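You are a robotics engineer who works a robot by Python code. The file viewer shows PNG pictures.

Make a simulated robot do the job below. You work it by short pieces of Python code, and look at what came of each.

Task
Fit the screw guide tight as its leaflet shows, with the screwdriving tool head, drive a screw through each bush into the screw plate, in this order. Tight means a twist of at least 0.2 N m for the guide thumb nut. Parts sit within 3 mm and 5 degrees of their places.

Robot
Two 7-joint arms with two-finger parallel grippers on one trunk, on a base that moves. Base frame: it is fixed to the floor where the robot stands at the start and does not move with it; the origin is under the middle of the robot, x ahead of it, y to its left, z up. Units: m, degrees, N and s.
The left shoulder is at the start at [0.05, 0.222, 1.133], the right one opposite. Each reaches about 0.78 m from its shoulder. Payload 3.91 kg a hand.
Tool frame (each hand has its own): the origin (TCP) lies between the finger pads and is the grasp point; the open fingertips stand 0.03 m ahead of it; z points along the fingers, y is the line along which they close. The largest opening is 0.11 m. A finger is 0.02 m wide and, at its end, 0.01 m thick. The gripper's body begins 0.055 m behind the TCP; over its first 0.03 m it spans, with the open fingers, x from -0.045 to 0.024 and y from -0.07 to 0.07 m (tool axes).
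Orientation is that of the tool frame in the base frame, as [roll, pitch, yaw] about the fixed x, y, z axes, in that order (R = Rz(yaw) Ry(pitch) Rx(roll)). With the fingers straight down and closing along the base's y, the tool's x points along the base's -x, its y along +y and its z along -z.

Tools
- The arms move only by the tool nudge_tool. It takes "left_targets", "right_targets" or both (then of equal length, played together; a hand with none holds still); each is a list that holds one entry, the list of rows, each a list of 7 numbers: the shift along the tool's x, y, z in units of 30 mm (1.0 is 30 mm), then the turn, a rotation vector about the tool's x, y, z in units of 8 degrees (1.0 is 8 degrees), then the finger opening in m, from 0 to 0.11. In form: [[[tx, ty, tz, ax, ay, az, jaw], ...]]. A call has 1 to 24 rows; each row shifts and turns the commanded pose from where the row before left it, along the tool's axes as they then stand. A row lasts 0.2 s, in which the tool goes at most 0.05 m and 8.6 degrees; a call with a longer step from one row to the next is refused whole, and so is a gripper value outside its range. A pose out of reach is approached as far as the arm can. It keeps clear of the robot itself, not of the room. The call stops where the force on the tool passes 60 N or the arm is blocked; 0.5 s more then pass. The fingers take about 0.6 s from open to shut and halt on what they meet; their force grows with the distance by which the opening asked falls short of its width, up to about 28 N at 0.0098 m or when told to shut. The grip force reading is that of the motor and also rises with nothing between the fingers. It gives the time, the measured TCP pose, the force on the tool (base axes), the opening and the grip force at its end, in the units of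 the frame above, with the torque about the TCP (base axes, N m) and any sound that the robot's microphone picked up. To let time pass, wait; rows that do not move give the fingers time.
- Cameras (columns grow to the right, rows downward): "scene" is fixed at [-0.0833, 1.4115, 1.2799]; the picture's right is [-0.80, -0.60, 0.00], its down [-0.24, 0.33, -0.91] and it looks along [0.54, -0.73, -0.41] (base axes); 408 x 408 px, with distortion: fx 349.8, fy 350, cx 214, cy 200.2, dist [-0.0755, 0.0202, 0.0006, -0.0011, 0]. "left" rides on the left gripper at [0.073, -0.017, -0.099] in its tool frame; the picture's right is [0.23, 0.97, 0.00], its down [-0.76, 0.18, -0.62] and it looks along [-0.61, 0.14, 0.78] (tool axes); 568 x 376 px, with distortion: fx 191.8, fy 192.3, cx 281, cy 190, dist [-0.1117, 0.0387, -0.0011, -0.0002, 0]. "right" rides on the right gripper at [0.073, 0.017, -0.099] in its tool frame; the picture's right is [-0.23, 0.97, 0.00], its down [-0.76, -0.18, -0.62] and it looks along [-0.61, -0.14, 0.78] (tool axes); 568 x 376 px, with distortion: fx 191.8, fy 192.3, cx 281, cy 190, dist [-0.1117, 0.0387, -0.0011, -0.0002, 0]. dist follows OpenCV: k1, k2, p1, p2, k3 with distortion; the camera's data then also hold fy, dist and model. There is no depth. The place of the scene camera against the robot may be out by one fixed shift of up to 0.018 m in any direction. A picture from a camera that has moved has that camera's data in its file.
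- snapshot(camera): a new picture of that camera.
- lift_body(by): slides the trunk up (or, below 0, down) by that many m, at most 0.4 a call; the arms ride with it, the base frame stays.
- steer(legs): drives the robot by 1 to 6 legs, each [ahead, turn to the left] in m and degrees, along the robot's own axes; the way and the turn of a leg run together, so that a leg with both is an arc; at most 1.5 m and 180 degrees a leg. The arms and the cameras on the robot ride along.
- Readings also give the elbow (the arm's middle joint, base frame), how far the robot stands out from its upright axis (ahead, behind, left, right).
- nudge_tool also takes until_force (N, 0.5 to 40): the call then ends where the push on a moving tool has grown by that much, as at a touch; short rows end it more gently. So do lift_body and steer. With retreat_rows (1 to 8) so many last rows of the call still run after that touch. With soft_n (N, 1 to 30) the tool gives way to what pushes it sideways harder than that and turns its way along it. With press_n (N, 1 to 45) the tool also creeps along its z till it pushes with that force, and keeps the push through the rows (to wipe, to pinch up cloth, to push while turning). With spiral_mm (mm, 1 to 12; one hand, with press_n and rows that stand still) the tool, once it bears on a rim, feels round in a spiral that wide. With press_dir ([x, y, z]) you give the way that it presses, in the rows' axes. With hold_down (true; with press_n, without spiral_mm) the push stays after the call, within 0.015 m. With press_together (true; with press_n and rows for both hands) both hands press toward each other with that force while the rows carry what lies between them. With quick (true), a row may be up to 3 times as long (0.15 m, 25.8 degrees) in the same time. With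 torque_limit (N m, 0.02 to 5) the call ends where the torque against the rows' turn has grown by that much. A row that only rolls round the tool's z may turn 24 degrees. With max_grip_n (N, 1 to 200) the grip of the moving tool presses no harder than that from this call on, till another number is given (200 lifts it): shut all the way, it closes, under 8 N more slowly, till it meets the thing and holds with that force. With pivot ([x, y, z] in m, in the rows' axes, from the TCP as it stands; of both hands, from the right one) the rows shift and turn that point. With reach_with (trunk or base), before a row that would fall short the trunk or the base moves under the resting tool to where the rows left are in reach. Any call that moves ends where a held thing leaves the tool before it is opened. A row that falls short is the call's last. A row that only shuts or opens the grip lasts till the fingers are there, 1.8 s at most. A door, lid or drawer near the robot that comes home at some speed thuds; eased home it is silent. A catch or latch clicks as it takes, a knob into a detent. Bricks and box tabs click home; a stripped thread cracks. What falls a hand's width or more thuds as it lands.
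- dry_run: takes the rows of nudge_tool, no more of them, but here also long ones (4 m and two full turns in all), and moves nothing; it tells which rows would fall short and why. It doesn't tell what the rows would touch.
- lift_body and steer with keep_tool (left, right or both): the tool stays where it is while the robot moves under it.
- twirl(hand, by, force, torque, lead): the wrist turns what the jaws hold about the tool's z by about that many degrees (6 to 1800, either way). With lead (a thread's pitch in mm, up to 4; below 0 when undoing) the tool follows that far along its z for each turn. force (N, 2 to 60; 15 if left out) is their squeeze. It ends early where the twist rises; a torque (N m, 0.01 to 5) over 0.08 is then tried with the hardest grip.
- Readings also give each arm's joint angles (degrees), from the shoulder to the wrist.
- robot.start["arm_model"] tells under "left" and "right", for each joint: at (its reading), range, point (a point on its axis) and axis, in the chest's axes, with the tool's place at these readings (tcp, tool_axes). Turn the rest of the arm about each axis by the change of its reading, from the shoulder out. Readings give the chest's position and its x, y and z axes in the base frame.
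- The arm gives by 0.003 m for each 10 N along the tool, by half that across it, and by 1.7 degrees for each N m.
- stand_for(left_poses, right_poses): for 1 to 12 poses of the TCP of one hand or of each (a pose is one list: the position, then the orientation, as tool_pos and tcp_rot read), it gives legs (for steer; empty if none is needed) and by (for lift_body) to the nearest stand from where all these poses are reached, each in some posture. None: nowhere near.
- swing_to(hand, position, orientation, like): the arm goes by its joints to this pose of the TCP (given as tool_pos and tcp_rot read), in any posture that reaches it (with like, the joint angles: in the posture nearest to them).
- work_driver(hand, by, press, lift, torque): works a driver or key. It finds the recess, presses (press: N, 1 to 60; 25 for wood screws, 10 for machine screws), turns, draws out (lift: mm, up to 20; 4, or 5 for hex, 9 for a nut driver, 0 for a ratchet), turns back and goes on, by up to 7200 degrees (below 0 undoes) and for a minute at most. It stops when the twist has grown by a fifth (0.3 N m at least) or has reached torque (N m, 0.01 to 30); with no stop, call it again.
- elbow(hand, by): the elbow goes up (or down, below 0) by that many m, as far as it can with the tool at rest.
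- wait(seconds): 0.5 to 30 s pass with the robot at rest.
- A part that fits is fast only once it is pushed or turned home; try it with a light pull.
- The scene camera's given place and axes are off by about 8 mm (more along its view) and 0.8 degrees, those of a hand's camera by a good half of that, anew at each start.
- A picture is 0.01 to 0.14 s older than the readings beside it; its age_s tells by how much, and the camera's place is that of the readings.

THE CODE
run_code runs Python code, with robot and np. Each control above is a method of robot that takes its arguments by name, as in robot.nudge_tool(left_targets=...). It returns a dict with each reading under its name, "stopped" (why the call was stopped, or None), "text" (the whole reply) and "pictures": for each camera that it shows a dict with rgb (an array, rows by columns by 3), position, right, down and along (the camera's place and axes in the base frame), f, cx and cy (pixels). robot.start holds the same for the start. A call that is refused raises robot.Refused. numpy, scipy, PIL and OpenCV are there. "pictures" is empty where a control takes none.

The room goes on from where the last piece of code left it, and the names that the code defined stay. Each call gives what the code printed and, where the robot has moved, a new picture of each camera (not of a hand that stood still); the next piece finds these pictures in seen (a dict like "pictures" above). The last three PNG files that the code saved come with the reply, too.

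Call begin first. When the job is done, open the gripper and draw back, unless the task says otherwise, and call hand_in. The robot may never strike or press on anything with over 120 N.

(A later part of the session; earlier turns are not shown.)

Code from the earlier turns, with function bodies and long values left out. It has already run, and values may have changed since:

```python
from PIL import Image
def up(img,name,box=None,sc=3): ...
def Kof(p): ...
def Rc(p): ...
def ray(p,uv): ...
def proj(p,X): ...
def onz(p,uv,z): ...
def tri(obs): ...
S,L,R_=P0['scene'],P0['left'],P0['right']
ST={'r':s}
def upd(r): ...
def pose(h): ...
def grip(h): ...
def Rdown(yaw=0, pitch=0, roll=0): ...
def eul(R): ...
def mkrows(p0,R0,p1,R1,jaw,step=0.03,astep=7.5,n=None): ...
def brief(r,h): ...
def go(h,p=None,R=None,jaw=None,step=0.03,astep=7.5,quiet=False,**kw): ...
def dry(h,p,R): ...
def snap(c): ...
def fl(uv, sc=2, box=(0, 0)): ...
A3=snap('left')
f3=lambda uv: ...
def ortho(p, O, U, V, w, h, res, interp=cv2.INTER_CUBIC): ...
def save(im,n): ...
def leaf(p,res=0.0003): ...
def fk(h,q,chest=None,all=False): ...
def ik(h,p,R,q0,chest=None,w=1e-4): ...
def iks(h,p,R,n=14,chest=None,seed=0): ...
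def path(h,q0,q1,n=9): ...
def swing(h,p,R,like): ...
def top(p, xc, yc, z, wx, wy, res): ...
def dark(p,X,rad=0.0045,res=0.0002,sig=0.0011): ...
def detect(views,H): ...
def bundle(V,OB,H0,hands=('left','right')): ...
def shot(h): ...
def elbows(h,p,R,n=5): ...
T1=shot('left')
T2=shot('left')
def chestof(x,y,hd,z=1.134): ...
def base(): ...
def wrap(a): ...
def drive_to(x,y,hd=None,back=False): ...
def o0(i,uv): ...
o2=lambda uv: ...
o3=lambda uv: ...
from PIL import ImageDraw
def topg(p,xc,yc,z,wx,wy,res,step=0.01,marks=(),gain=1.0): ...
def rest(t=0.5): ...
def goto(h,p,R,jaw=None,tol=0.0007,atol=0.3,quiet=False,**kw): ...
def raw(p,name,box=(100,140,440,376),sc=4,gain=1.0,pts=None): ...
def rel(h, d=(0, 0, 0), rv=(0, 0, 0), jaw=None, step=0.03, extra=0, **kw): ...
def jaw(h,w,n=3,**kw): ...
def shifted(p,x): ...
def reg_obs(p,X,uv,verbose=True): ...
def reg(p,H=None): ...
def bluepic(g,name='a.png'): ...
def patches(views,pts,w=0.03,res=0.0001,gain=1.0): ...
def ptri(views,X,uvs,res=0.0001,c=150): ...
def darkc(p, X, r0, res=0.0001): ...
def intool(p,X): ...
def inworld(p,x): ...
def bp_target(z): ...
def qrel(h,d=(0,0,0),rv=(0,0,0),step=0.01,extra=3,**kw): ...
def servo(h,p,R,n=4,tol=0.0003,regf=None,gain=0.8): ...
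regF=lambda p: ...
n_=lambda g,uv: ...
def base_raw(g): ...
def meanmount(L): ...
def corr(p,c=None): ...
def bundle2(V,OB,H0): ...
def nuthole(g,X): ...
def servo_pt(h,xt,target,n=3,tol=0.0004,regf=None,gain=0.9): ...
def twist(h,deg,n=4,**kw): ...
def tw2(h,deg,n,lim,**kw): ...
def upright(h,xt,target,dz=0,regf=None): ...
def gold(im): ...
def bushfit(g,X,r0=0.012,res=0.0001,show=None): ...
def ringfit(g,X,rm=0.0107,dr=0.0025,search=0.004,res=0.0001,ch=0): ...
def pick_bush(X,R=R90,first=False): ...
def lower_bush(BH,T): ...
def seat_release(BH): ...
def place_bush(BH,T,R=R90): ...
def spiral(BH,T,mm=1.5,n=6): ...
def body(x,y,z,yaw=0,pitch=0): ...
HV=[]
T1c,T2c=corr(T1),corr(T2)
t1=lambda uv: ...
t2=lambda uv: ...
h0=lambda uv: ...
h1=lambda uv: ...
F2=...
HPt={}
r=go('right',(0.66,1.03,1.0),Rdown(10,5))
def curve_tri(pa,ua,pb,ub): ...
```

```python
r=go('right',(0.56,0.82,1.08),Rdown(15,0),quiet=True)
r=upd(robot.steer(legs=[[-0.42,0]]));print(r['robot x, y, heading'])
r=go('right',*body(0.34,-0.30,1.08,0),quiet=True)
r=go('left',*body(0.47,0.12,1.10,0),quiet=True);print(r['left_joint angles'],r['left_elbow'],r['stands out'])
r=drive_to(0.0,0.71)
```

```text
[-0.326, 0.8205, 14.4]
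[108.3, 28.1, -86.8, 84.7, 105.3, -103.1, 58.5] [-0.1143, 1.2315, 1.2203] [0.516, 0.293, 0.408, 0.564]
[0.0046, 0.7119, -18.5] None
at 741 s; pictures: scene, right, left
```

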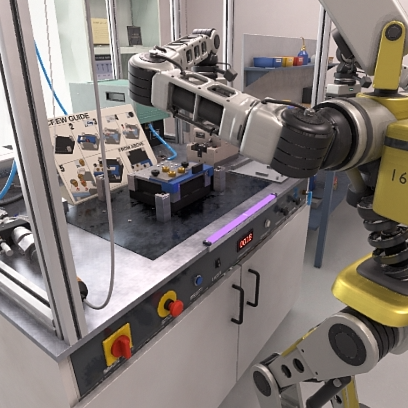

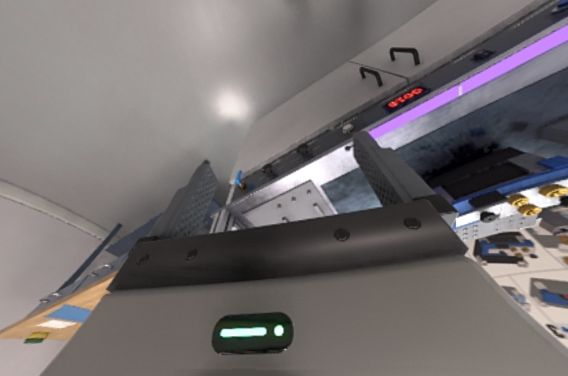

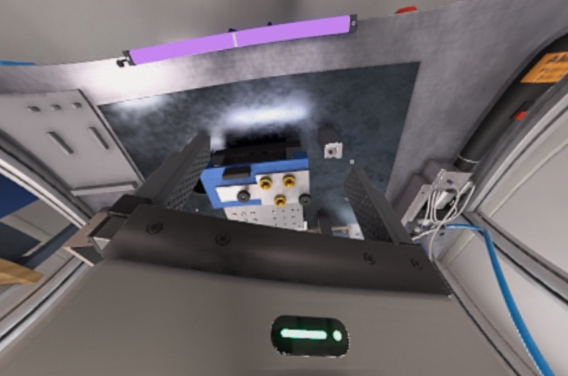

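```python
r=upd(robot.steer(legs=[[0.105,0]]));print(r['robot x, y, heading'],r['stopped'],r['left_tool_pos'],r['left_elbow'])
RH=Rdown(-9)
elbows('left',(0.76,1.005,1.0),RH,n=7)
elbows('left',(0.76,1.005,0.84),RH,n=3)
```

```text
[0.0865, 0.6808, -18.7] stopped in leg 1: the robot was blocked (base on something outside, ahead, 0.07 m up); the commanded pose is now the measured one [0.5685, 0.6413, 1.101] [0.4881, 0.9126, 1.2206]
[ 107.   37.  -88.   86.  103. -103.   52.] 0.0 elb [0.482 0.957 1.206] wr [0.6   0.702 1.274]
[ 105.   45.  -89.   85.  100. -102.   44.] 0.0 elb [0.472 0.994 1.193] wr [0.632 0.763 1.257]
[ 104.   51.  -91.   80.   97. -101.   34.] 0.0 elb [0.461 1.02  1.183] wr [0.664 0.823 1.24 ]
[ 102.   54.  -92.   71.   94. -100.   24.] 0.0 elb [0.454 1.034 1.174] wr [0.696 0.884 1.224]
[100.  54. -93.  57.  92. -98.  11.] 0.0 elb [0.456 1.032 1.168] wr [0.728 0.944 1.207]
[ 98.  47. -94.  32.  92. -95.  -5.] 0.0 elb [0.473 1.003 1.163] wr [0.76  1.005 1.19 ]
[ 97.  53. -95.  83.  94. -91.  35.] 0.0 elb [0.46  1.028 1.155] wr [0.664 0.823 1.161]
[ 79.  43. -93.  25.  97. -78.  -9.] 0.0 elb [0.478 0.984 1.088] wr [0.76  1.005 1.03 ]
at 744 s; pictures: scene, right, left
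```

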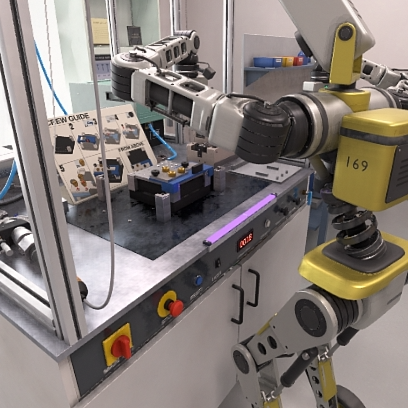

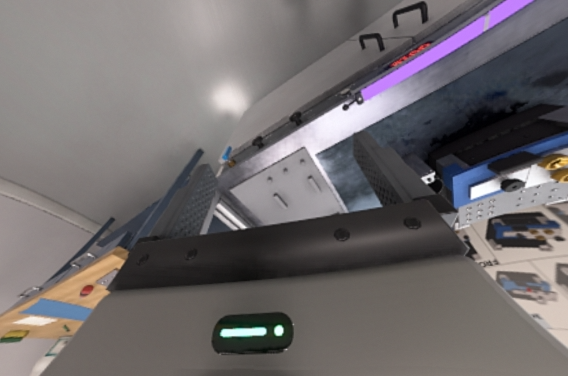

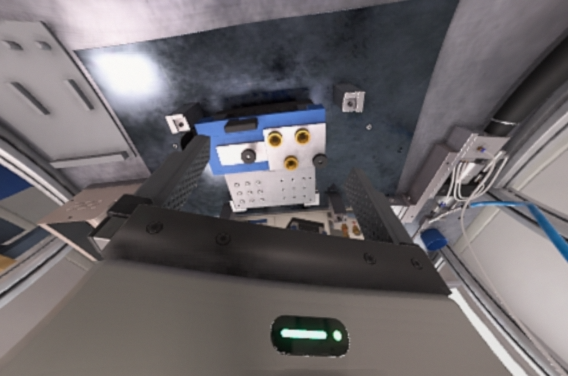

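```python
r=upd(robot.steer(legs=[[-0.005,0]]));print(r['robot x, y, heading'],r['stopped'])
r=go('left',(0.66,0.90,1.06),RH,jaw=0.06,quiet=True)
r=go('left',(0.735,1.04,1.01),Rdown(-9,8),step=0.015,until_force=5);print(r['left_joint angles'],r['left_elbow']);rest()
HV.append(shot('left'))
AX=np.array([np.cos(np.radians(-8.97)),np.sin(np.radians(-8.97)),0]);AY=np.array([-AX[1],AX[0],0])
HO=np.array([0.7301,1.0,0])
def headtop(p,s0,s1,t0,t1,z,res,gain=1.3):
    im=ortho(p,HO+AX*s1+AY*t1+np.array([0,0,z]),-AY,-AX,t1-t0,s1-s0,res);im=Image.fromarray((255*(im/255.)**(1/gain)).astype('u1'));d=ImageDraw.Draw(im)
    for a in np.arange(np.ceil(s0*100),s1*100): v=(s1-a/100)/res;d.line([(0,v),(8,v)],fill=(255,255,0));d.text((10,v-5),'%d'%(a*10),fill=(255,255,0))
    for a in np.arange(np.ceil(t0*100),t1*100): u=(t1-a/100)/res;d.line([(u,0),(u,8)],fill=(255,255,0));d.text((u-6,10),'%d'%(a*10),fill=(255,255,0))
    return np.array(im)
save(headtop(HV[3],-0.12,0.14,-0.05,0.16,0.852,0.00022),'a.png')
raw(HV[3],'b.png',(170,150,400,350),6,gain=1.3)
```

```text
[0.0793, 0.6837, -18.7] None
left t 754.3 pos [0.733, 1.0415, 1.0102] rot [179.9, 7.8, 171.1] F [-0.5, 0.2, 0.1] M [0.02, -0.03, -0.03] w 0.0602 gf 0.0 stop: None
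    left joints allow a turn about the tool's z of: [170.0, -170.0] | stops so far: 1
[97.3, 63.8, -89.3, 55.2, 88.3, -90.1, 0.9] [0.4207, 1.0755, 1.1585]
at 755 s; pictures: scene, right, left, a.png, b.png
```

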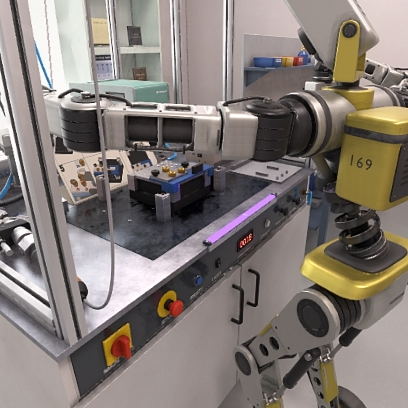

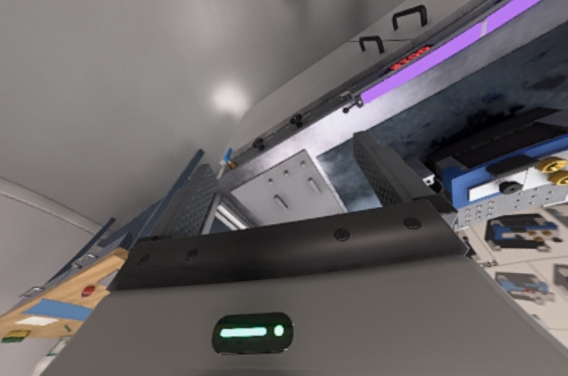

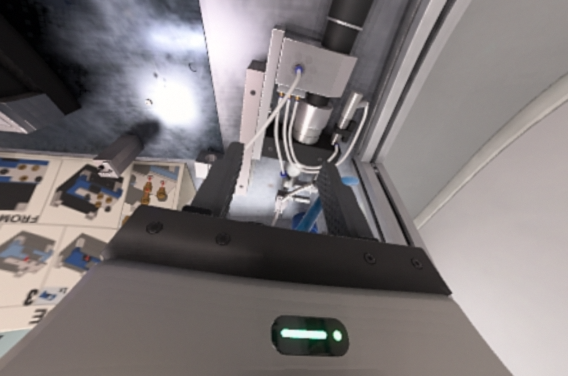

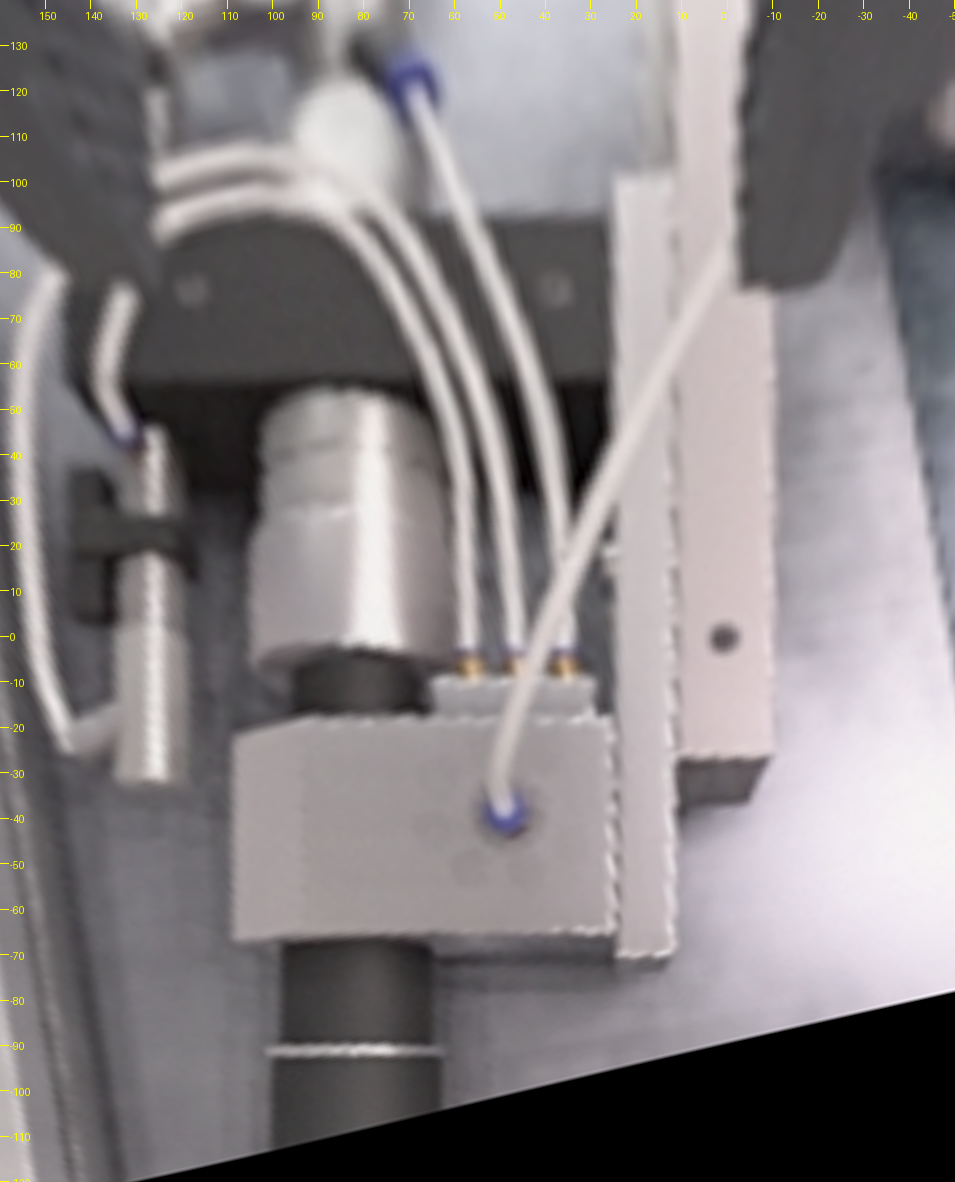

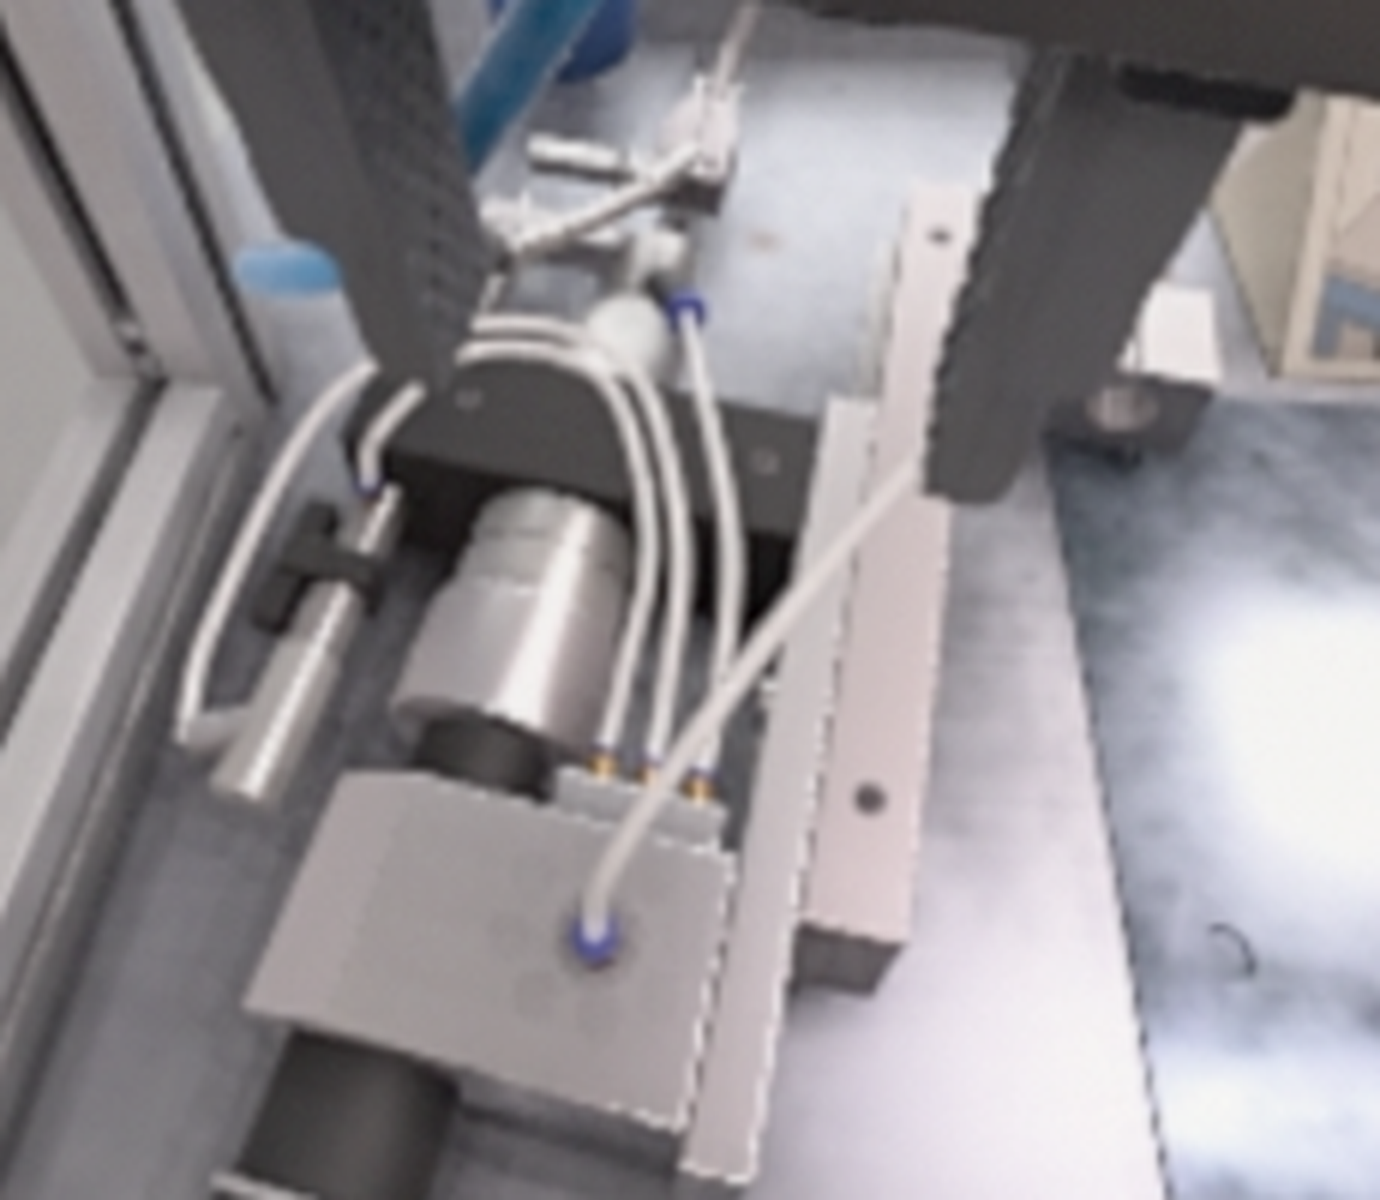

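```python
def hp(s_,t_,z): return HO+AX*s_+AY*t_+np.array([0,0,z])
RG=Rdown(-8.8,15)
def grasp_pose(s_,t_=0.0065,z=0.833,R=None):
    R=RG if R is None else R
    return hp(s_,t_,z)-R@np.array([0,0,0.01])
pg=grasp_pose(0.033);print(pg)
elbows('left',pg,RG,n=3)
r=go('left',pg-RG@np.array([0,0,0.13]),RG,jaw=0.049,step=0.012,until_force=4)
if not r['stopped']:
    r=go('left',pg-RG@np.array([0,0,0.055]),RG,step=0.006,until_force=3)
rest();g=shot('left')
save(headtop(g,-0.06,0.12,-0.06,0.12,0.852,0.00022),'a.png')
raw(g,'b.png',(170,150,400,350),5,gain=1.3)
```

```text
[0.7612 1.0017 0.8427]
[ 87.  63. -91.  58.  90. -75.   5.] 0.0 elb [0.426 1.074 1.131] wr [0.71  1.027 1.113]
[ 76.  58. -91.  54.  91. -60.   5.] 0.0 elb [0.437 1.055 1.099] wr [0.713 1.009 1.026]
left t 757.5 pos [0.7311, 1.0075, 0.9674] rot [-179.9, 15.2, 171.3] F [-0.5, 0.5, 0.3] M [0.0, -0.03, -0.01] w 0.0494 gf 0.1 stop: None
    left joints allow a turn about the tool's z of: [180.0, -160.0] | stops so far: 1
left t 760.9 pos [0.747, 1.0022, 0.8947] rot [179.9, 15.1, 171.1] F [0.6, -0.2, -0.4] M [0.02, -0.01, -0.02] w 0.0494 gf 0.1 stop: None
    left joints allow a turn about the tool's z of: [180.0, -160.0] | stops so far: 1
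at 761 s; pictures: scene, left, a.png, b.png
```

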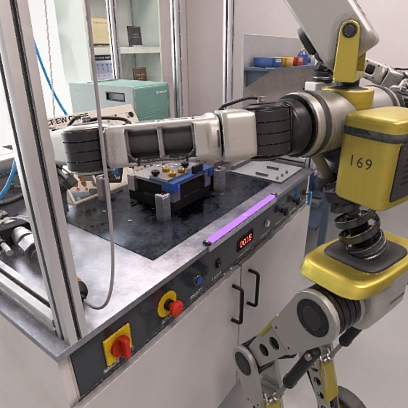

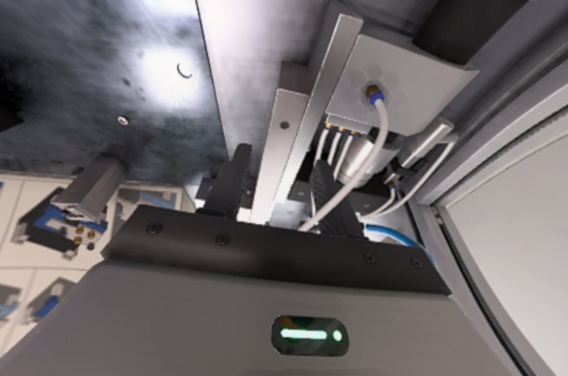

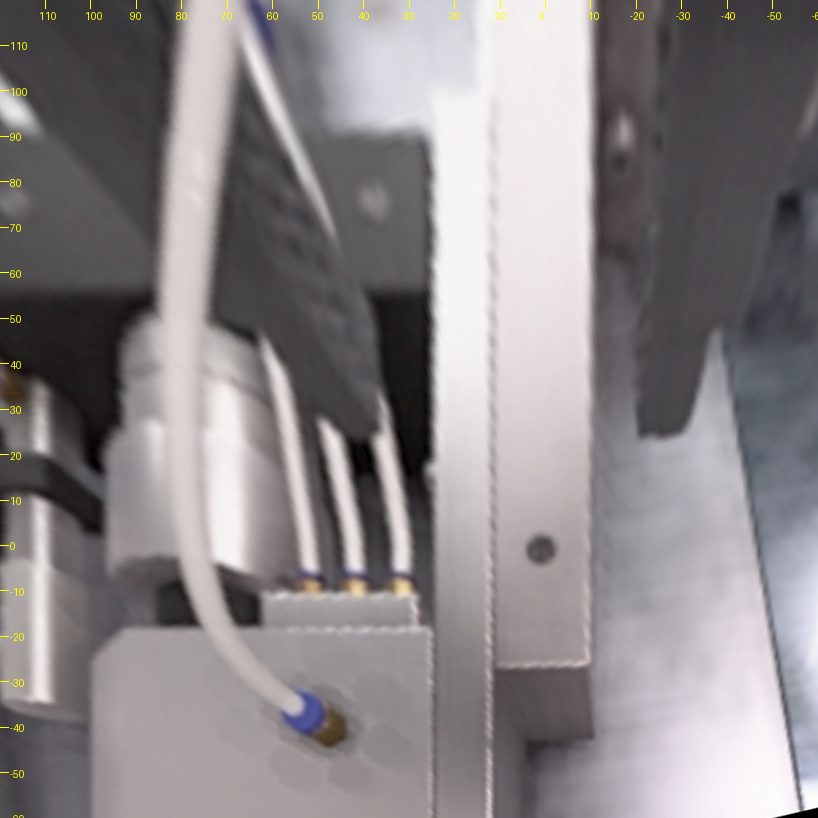

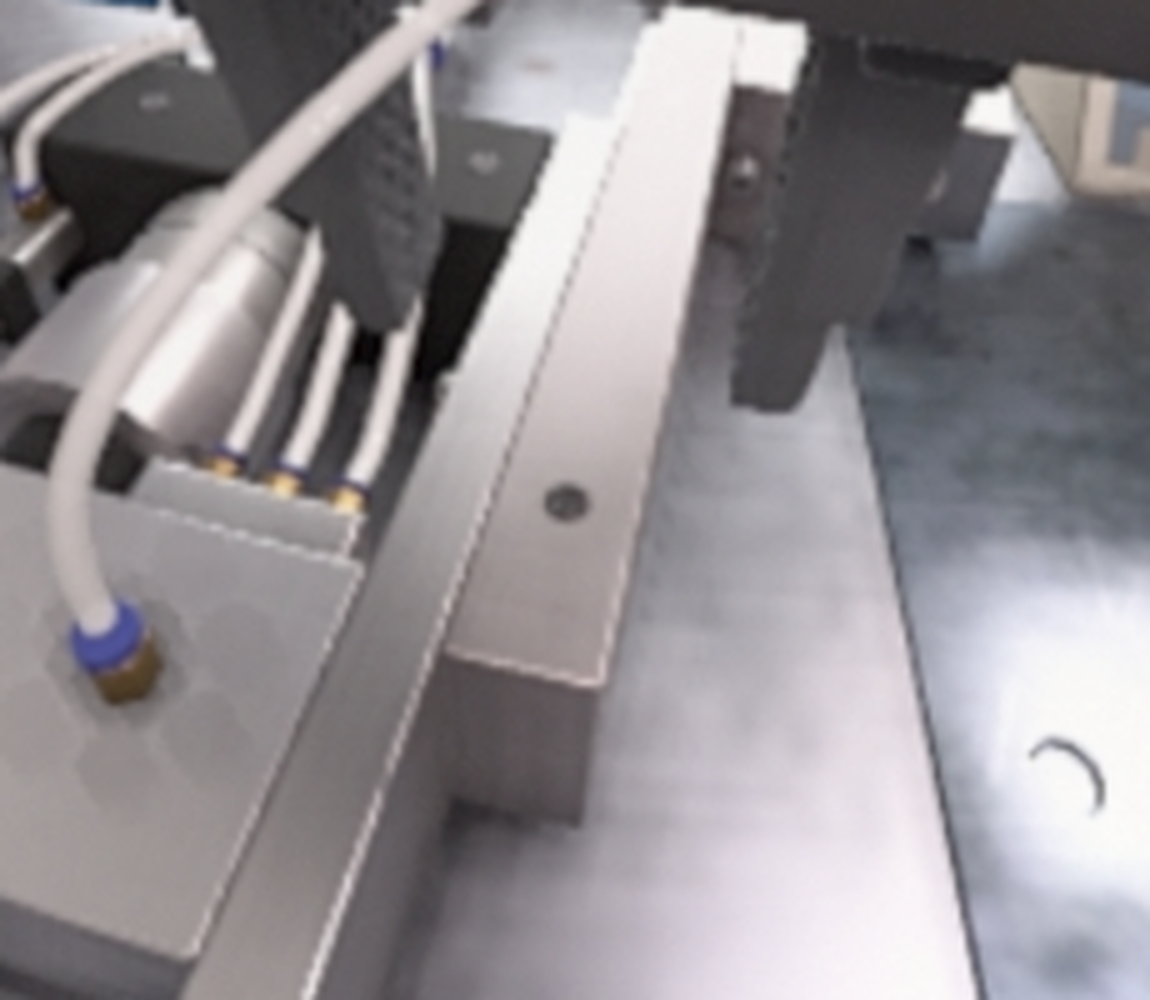

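```python
r=go('left',pg,RG,step=0.003,until_force=3)
rest();g=shot('left');print(g['tp'],pg,r['left_joint angles'],r['left_elbow'])
raw(g,'b.png',(170,150,400,350),5,gain=1.3)
```

```text
left t 763.4 pos [0.7517, 1.0005, 0.882] rot [179.8, 15.1, 171.1] F [-1.2, -0.1, 0.8] M [0.04, 0.02, 0.01] w 0.0494 gf 0.1 stop: stopped in row 7 (left hand): the force on the tool changed by as much as was asked; the commanded pose now lies on the row's line, as far along as the tool got
    left joints allow a turn about the tool's z of: [180.0, -160.0] | stops so far: 1 | stopped in row 7 (left hand): the force on the tool changed by as much as was asked; the commanded pose now lies on the row's line, as far along as the tool got
[0.7516 1.0017 0.882 ] [0.7612 1.0017 0.8427] [79.7, 62.9, -89.2, 61.1, 87.5, -65.7, 8.6] [0.425, 1.0718, 1.1116]
at 764 s; pictures: scene, left, b.png
```

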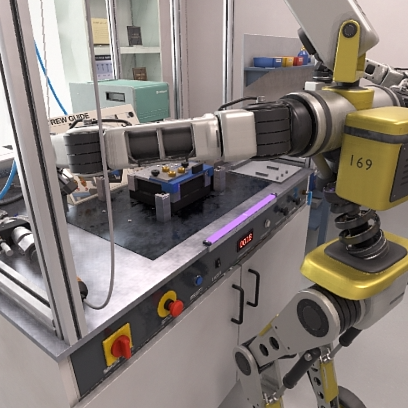

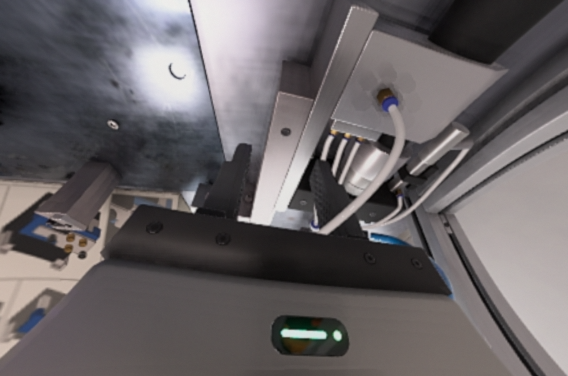

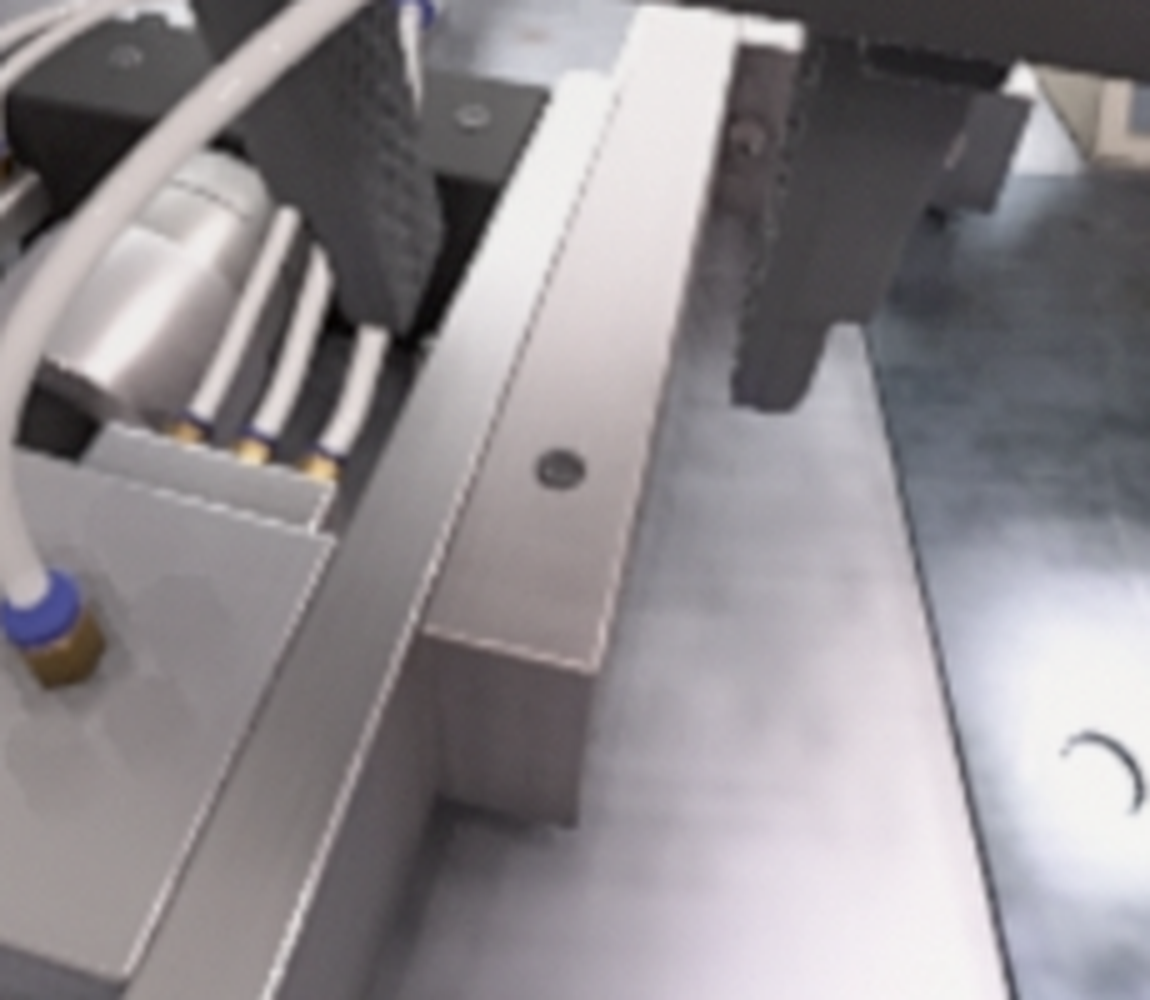

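```python
r=qrel('left',-RG[:,2]*0.06,step=0.015,extra=1)
r=upd(robot.elbow(hand='left',by=0.08));print(r['left_joint angles'],r['left_elbow'])
RA=Rdown(-8.8,0)
pa=grasp_pose(-0.040,0.0615,0.827,RA);print(pa)
elbows('left',pa+[0,0,0.07],RA,n=4)
elbows('left',pa,RA,n=2)
```

```text
[122.3, 60.2, -145.2, 69.8, 112.2, -57.0, 8.7] [0.4136, 1.0701, 1.2075]
[0.7002 1.067  0.837 ]
[ 120.   61. -145.   66.  115.  -62.    4.] 0.0 elb [0.416 1.073 1.199] wr [0.69  1.03  1.116]
[ 117.   60. -145.   61.  118.  -66.   -1.] 0.0 elb [0.42  1.071 1.192] wr [0.695 1.048 1.107]
[ 114.   60. -145.   56.  120.  -70.   -5.] 0.0 elb [0.425 1.067 1.184] wr [0.7   1.067 1.097]
[ 100.   57. -141.   51.  124.  -63.   -8.] 0.0 elb [0.439 1.055 1.15 ] wr [0.7   1.067 1.027]
at 768 s; pictures: scene, left
```

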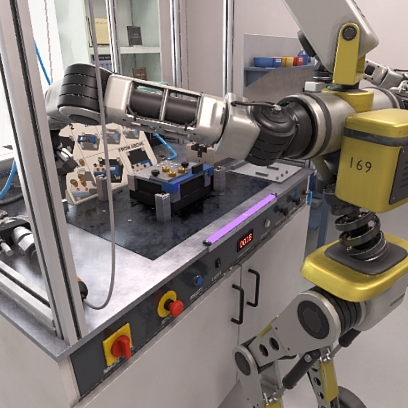

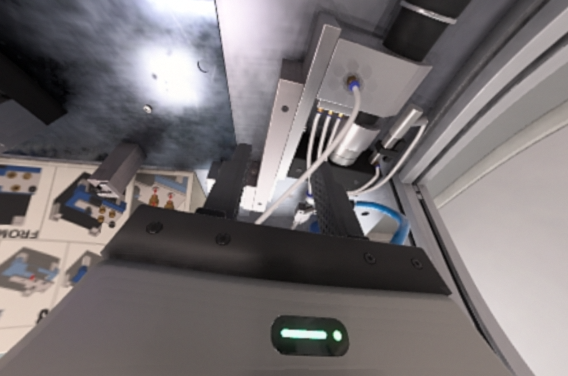

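```python
r=go('left',pa+[0,0,0.075],RA,jaw=0.11,step=0.01,until_force=4);print(r['left_joint angles'],r['left_elbow'])
rest();g=shot('left');HV.append(g)
def hst(X): d=np.array(X)-HO;return np.array([d@AX,d@AY,X[2]])
print(hst(g['tp']),hst(g['position']))
save(np.hstack([headtop(g,-0.12,0.06,-0.02,0.15,zz,0.00022) for zz in (0.852,0.839)]),'a.png')
raw(g,'b.png',(130,150,420,376),5,gain=1.3)
```

```text
left t 771.6 pos [0.7017, 1.0678, 0.9106] rot [-179.9, -0.2, 171.2] F [0.0, -1.1, 0.2] M [0.01, 0.02, -0.01] w 0.1099 gf 0.1 stop: None
    left joints allow a turn about the tool's z of: [170.0, -170.0] | stops so far: 1
[107.7, 63.0, -129.8, 55.4, 110.7, -75.6, -3.2] [0.4188, 1.0776, 1.1669]
[-0.0385  0.062   0.9107] [-0.1129  0.044   1.011 ]
at 772 s; pictures: scene, left, a.png, b.png
```

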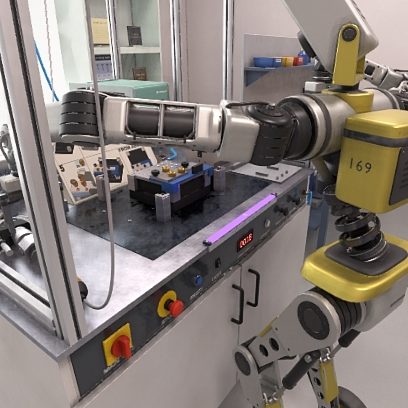

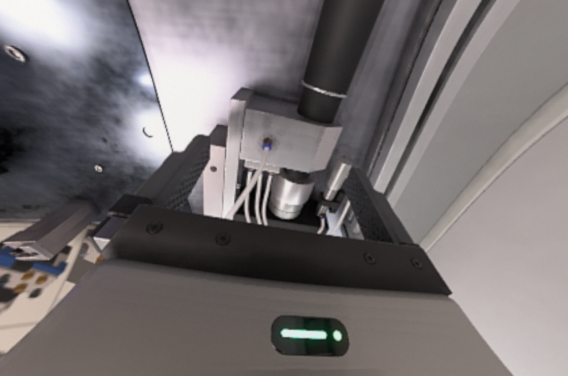

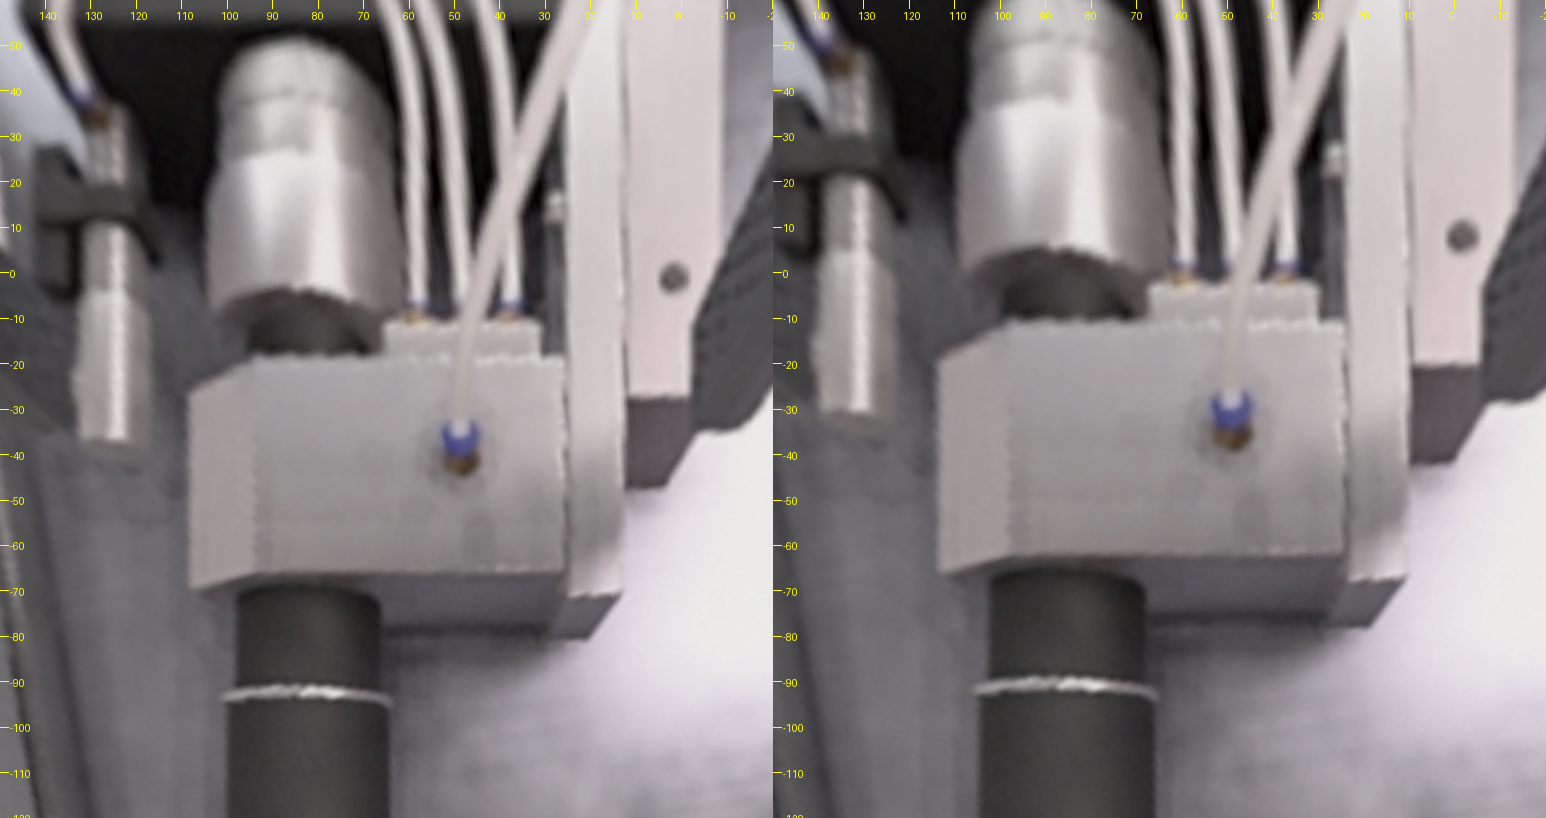

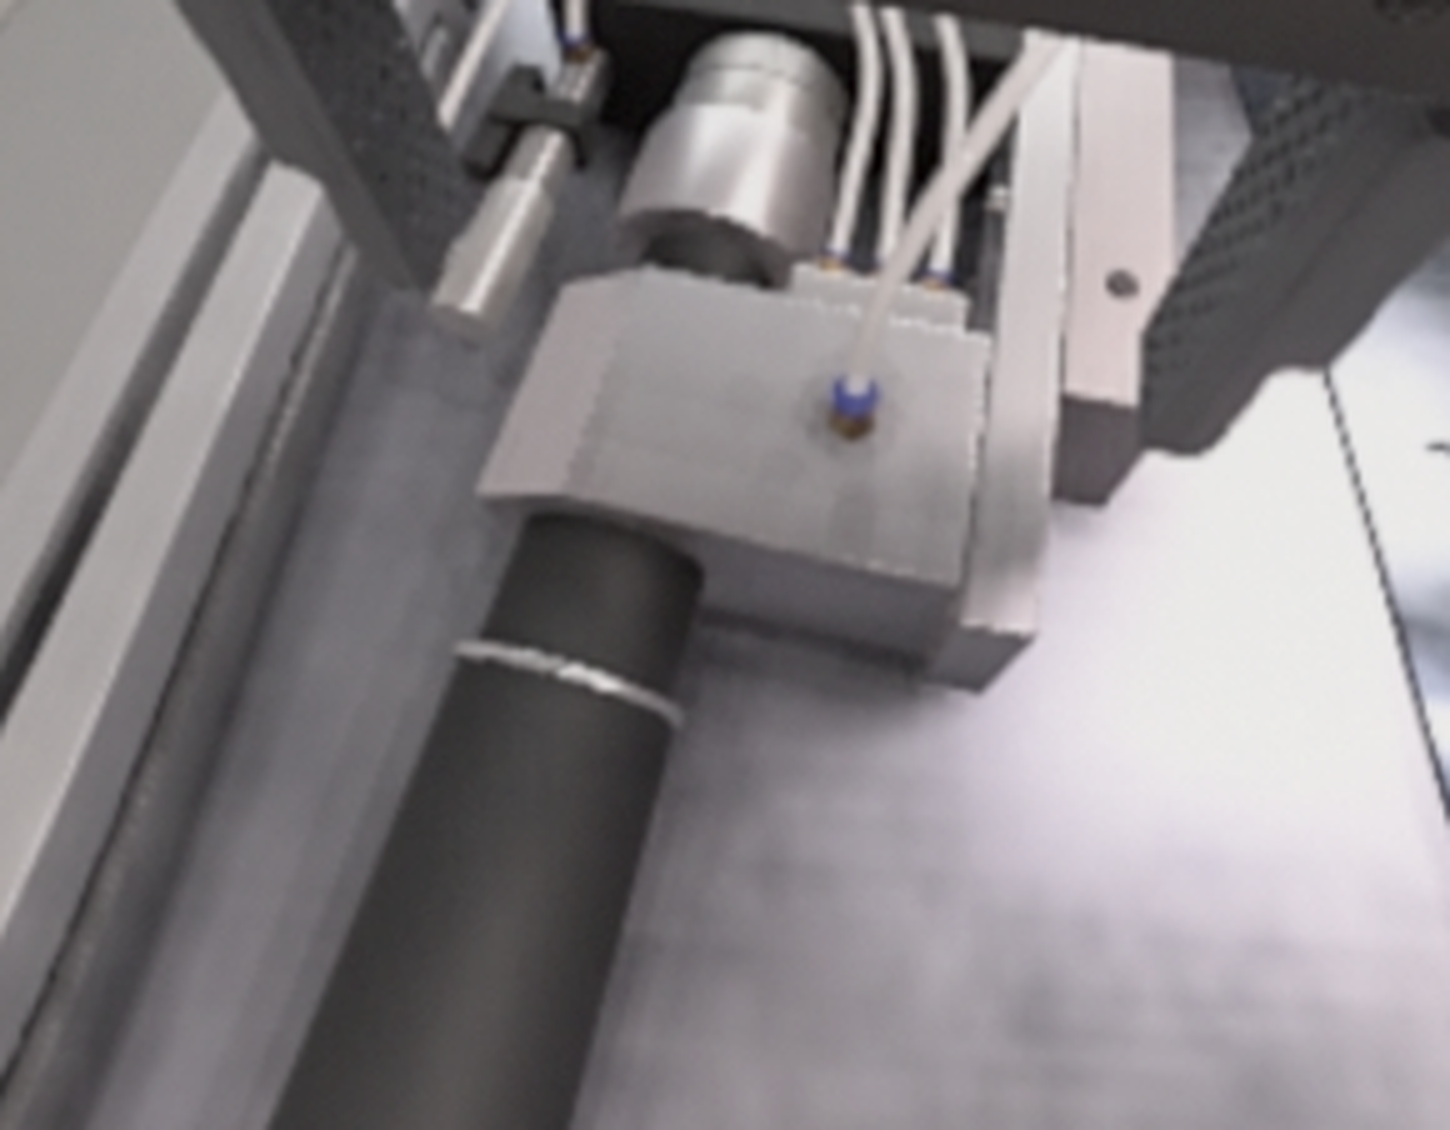

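```python
e=hp(-0.0415,0.063,0)-g['tp'];qrel('left',(e[0],e[1],-0.02),step=0.006)
g=shot('left');print(hst(g['tp']))
e=hp(-0.0415,0.063,0)-g['tp']
r=rel('left',(e[0]*0.5,e[1]*0.5,0.838-g['tp'][2]),step=0.003,until_force=3)
rest();g=shot('left');print(hst(g['tp']),r['left_elbow'])
raw(g,'b.png',(100,130,450,376),4,gain=1.3)
```

```text
[-0.043   0.0635  0.8901]
left t 777.5 pos [0.7008, 1.0699, 0.8409] rot [-179.9, -0.1, 171.2] F [-0.2, 0.4, 0.7] M [-0.02, 0.01, 0.03] w 0.1099 gf 0.0 stop: None
    left joints allow a turn about the tool's z of: [160.0, -180.0] | stops so far: 1
[-0.0397  0.0642  0.8407] [0.4274, 1.0656, 1.1268]
at 778 s; pictures: scene, left, b.png
```

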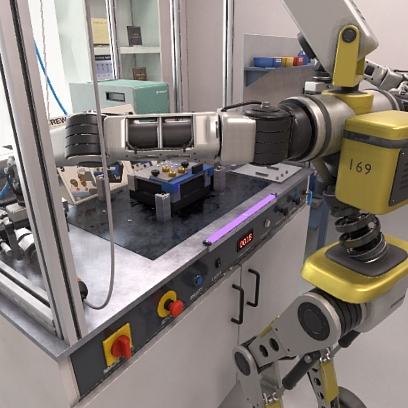

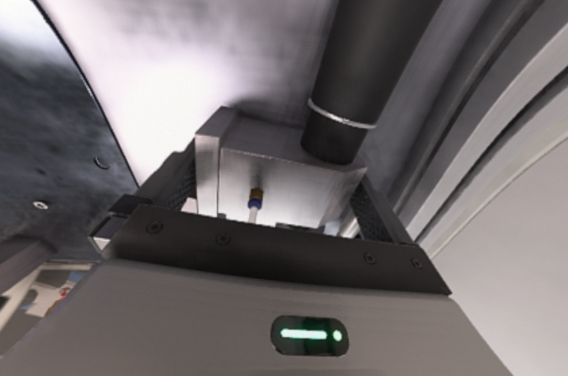

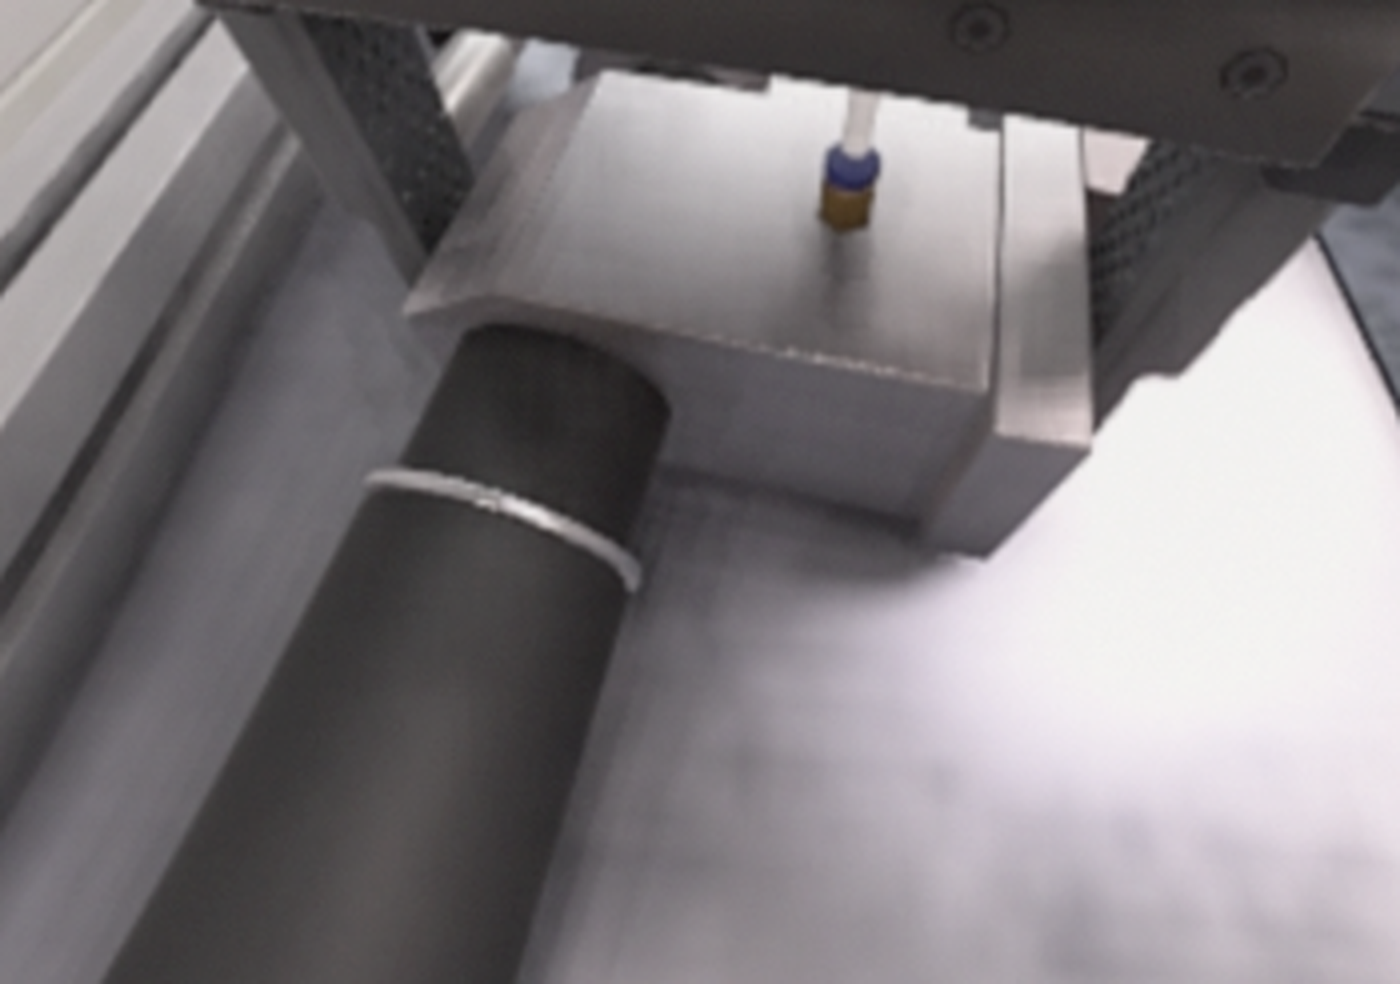

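```python
r=rel('left',(0,0,-0.004),step=0.002,until_force=3)
r=jaw('left',0.0,4,max_grip_n=200)
GA0=shot('left');print(hst(GA0['tp']))
def fm(h='left'):
    r=ST['r'];F=np.array(r[h+'_force']);M=np.array(r[h+'_moment'])
    print('z',r[h+'_tool_pos'][2],'rot',r[h+'_tcp_rot'],'F(s,t,z)',np.round([F@AX,F@AY,F[2]],1),'M(s,t,z)',np.round([M@AX,M@AY,M[2]],2),'w',r[h+'_grip_width'])
ims=[raw(GA0,None,(100,130,450,376),2,gain=1.3)]
for i in range(5):
    qrel('left',(0,0,0.002),extra=3);fm()
    if i in(2,4): ims.append(raw(shot('left'),None,(100,130,450,376),2,gain=1.3))
save(np.hstack([ims[0],ims[-1]]),'a.png')
```

```text
left t 779.2 pos [0.7003, 1.0694, 0.8351] rot [-179.9, -0.2, 171.2] F [-0.5, -0.6, 2.2] M [-0.01, -0.03, -0.02] w 0.1099 gf 0.0 stop: None
    left joints allow a turn about the tool's z of: [160.0, -180.0] | stops so far: 1
left t 780.4 pos [0.7001, 1.0685, 0.8344] rot [-179.8, -0.2, 171.2] F [-1.0, -2.4, -0.1] M [0.04, -0.03, 0.03] w 0.1023 gf 27.8 stop: None
    left joints allow a turn about the tool's z of: [160.0, -180.0] | stops so far: 1
[-0.0404  0.0633  0.8346]
z 0.8344 rot [-179.8, -0.2, 171.2] F(s,t,z) [-1.7 -2.5 -4.1] M(s,t,z) [ 0.03 -0.11  0.03] w 0.1023
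z 0.8344 rot [-179.8, -0.2, 171.2] F(s,t,z) [-0.1 -4.1 -8.6] M(s,t,z) [ 0.05 -0.13  0.08] w 0.1023
z 0.8344 rot [-179.9, -0.3, 171.2] F(s,t,z) [ -0.8  -3.7 -13.9] M(s,t,z) [ 0.07 -0.19  0.04] w 0.1023
z 0.8344 rot [-179.9, -0.3, 171.2] F(s,t,z) [  4.2  -2.4 -15.7] M(s,t,z) [ 0.03 -0.14  0.08] w 0.1023
z 0.834 rot [179.9, -0.5, 170.8] F(s,t,z) [ -0.1  -3.3 -21.2] M(s,t,z) [ 0.13 -0.12  0.02] w 0.1023
at 785 s; pictures: scene, left, a.png
```

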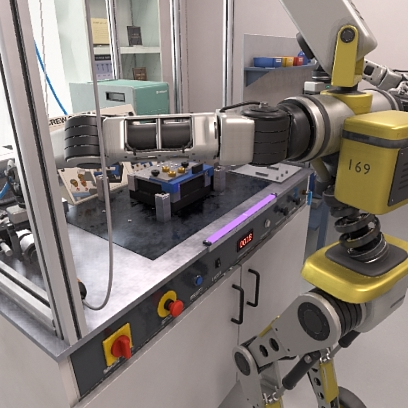

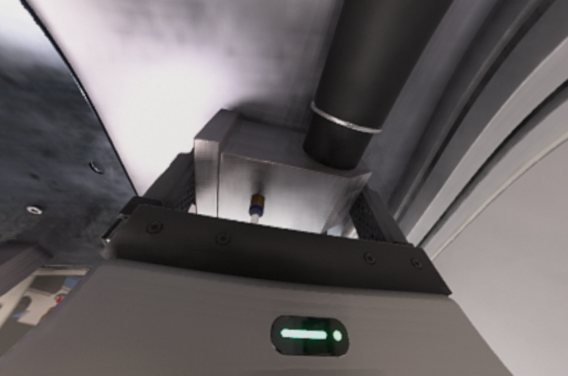

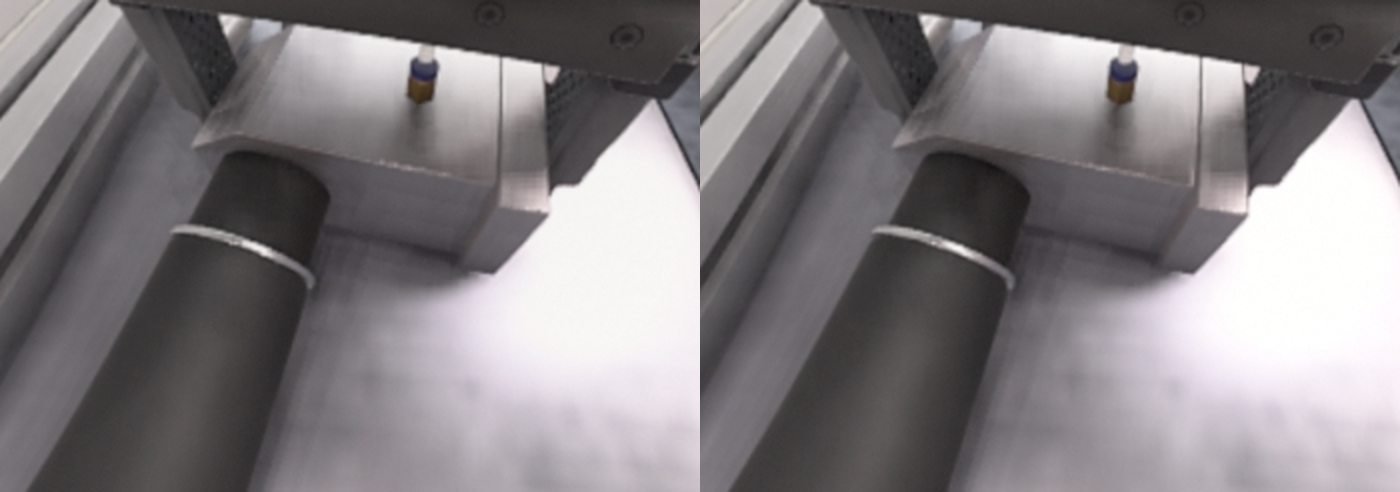

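```python
for i in range(6):
    qrel('left',(0,0,0.002),extra=3);fm()
ims.append(raw(shot('left'),None,(100,130,450,376),2,gain=1.3))
save(np.hstack([ims[0],ims[-1]]),'a.png')
```

```text
z 0.8381 rot [179.9, -0.6, 170.7] F(s,t,z) [ -1.3  -0.9 -24.3] M(s,t,z) [ 0.19  0.07 -0.11] w 0.1016
z 0.8399 rot [179.9, -0.4, 170.8] F(s,t,z) [ -1.2  -2.1 -23.5] M(s,t,z) [ 0.14  0.05 -0.18] w 0.1021
z 0.8407 rot [179.9, -0.3, 170.9] F(s,t,z) [  1.1  -0.8 -23.9] M(s,t,z) [ 0.15 -0.02 -0.15] w 0.1021
z 0.8431 rot [179.9, -0.3, 170.9] F(s,t,z) [  1.   -1.1 -24.3] M(s,t,z) [ 0.16  0.02 -0.12] w 0.1021
z 0.845 rot [179.9, -0.4, 170.9] F(s,t,z) [  0.2   0.9 -24.5] M(s,t,z) [ 0.13  0.01 -0.13] w 0.1021
z 0.8468 rot [179.9, -0.4, 170.9] F(s,t,z) [  0.5  -1.7 -24.8] M(s,t,z) [ 0.19  0.08 -0.12] w 0.1021
at 791 s; pictures: scene, left, a.png
```

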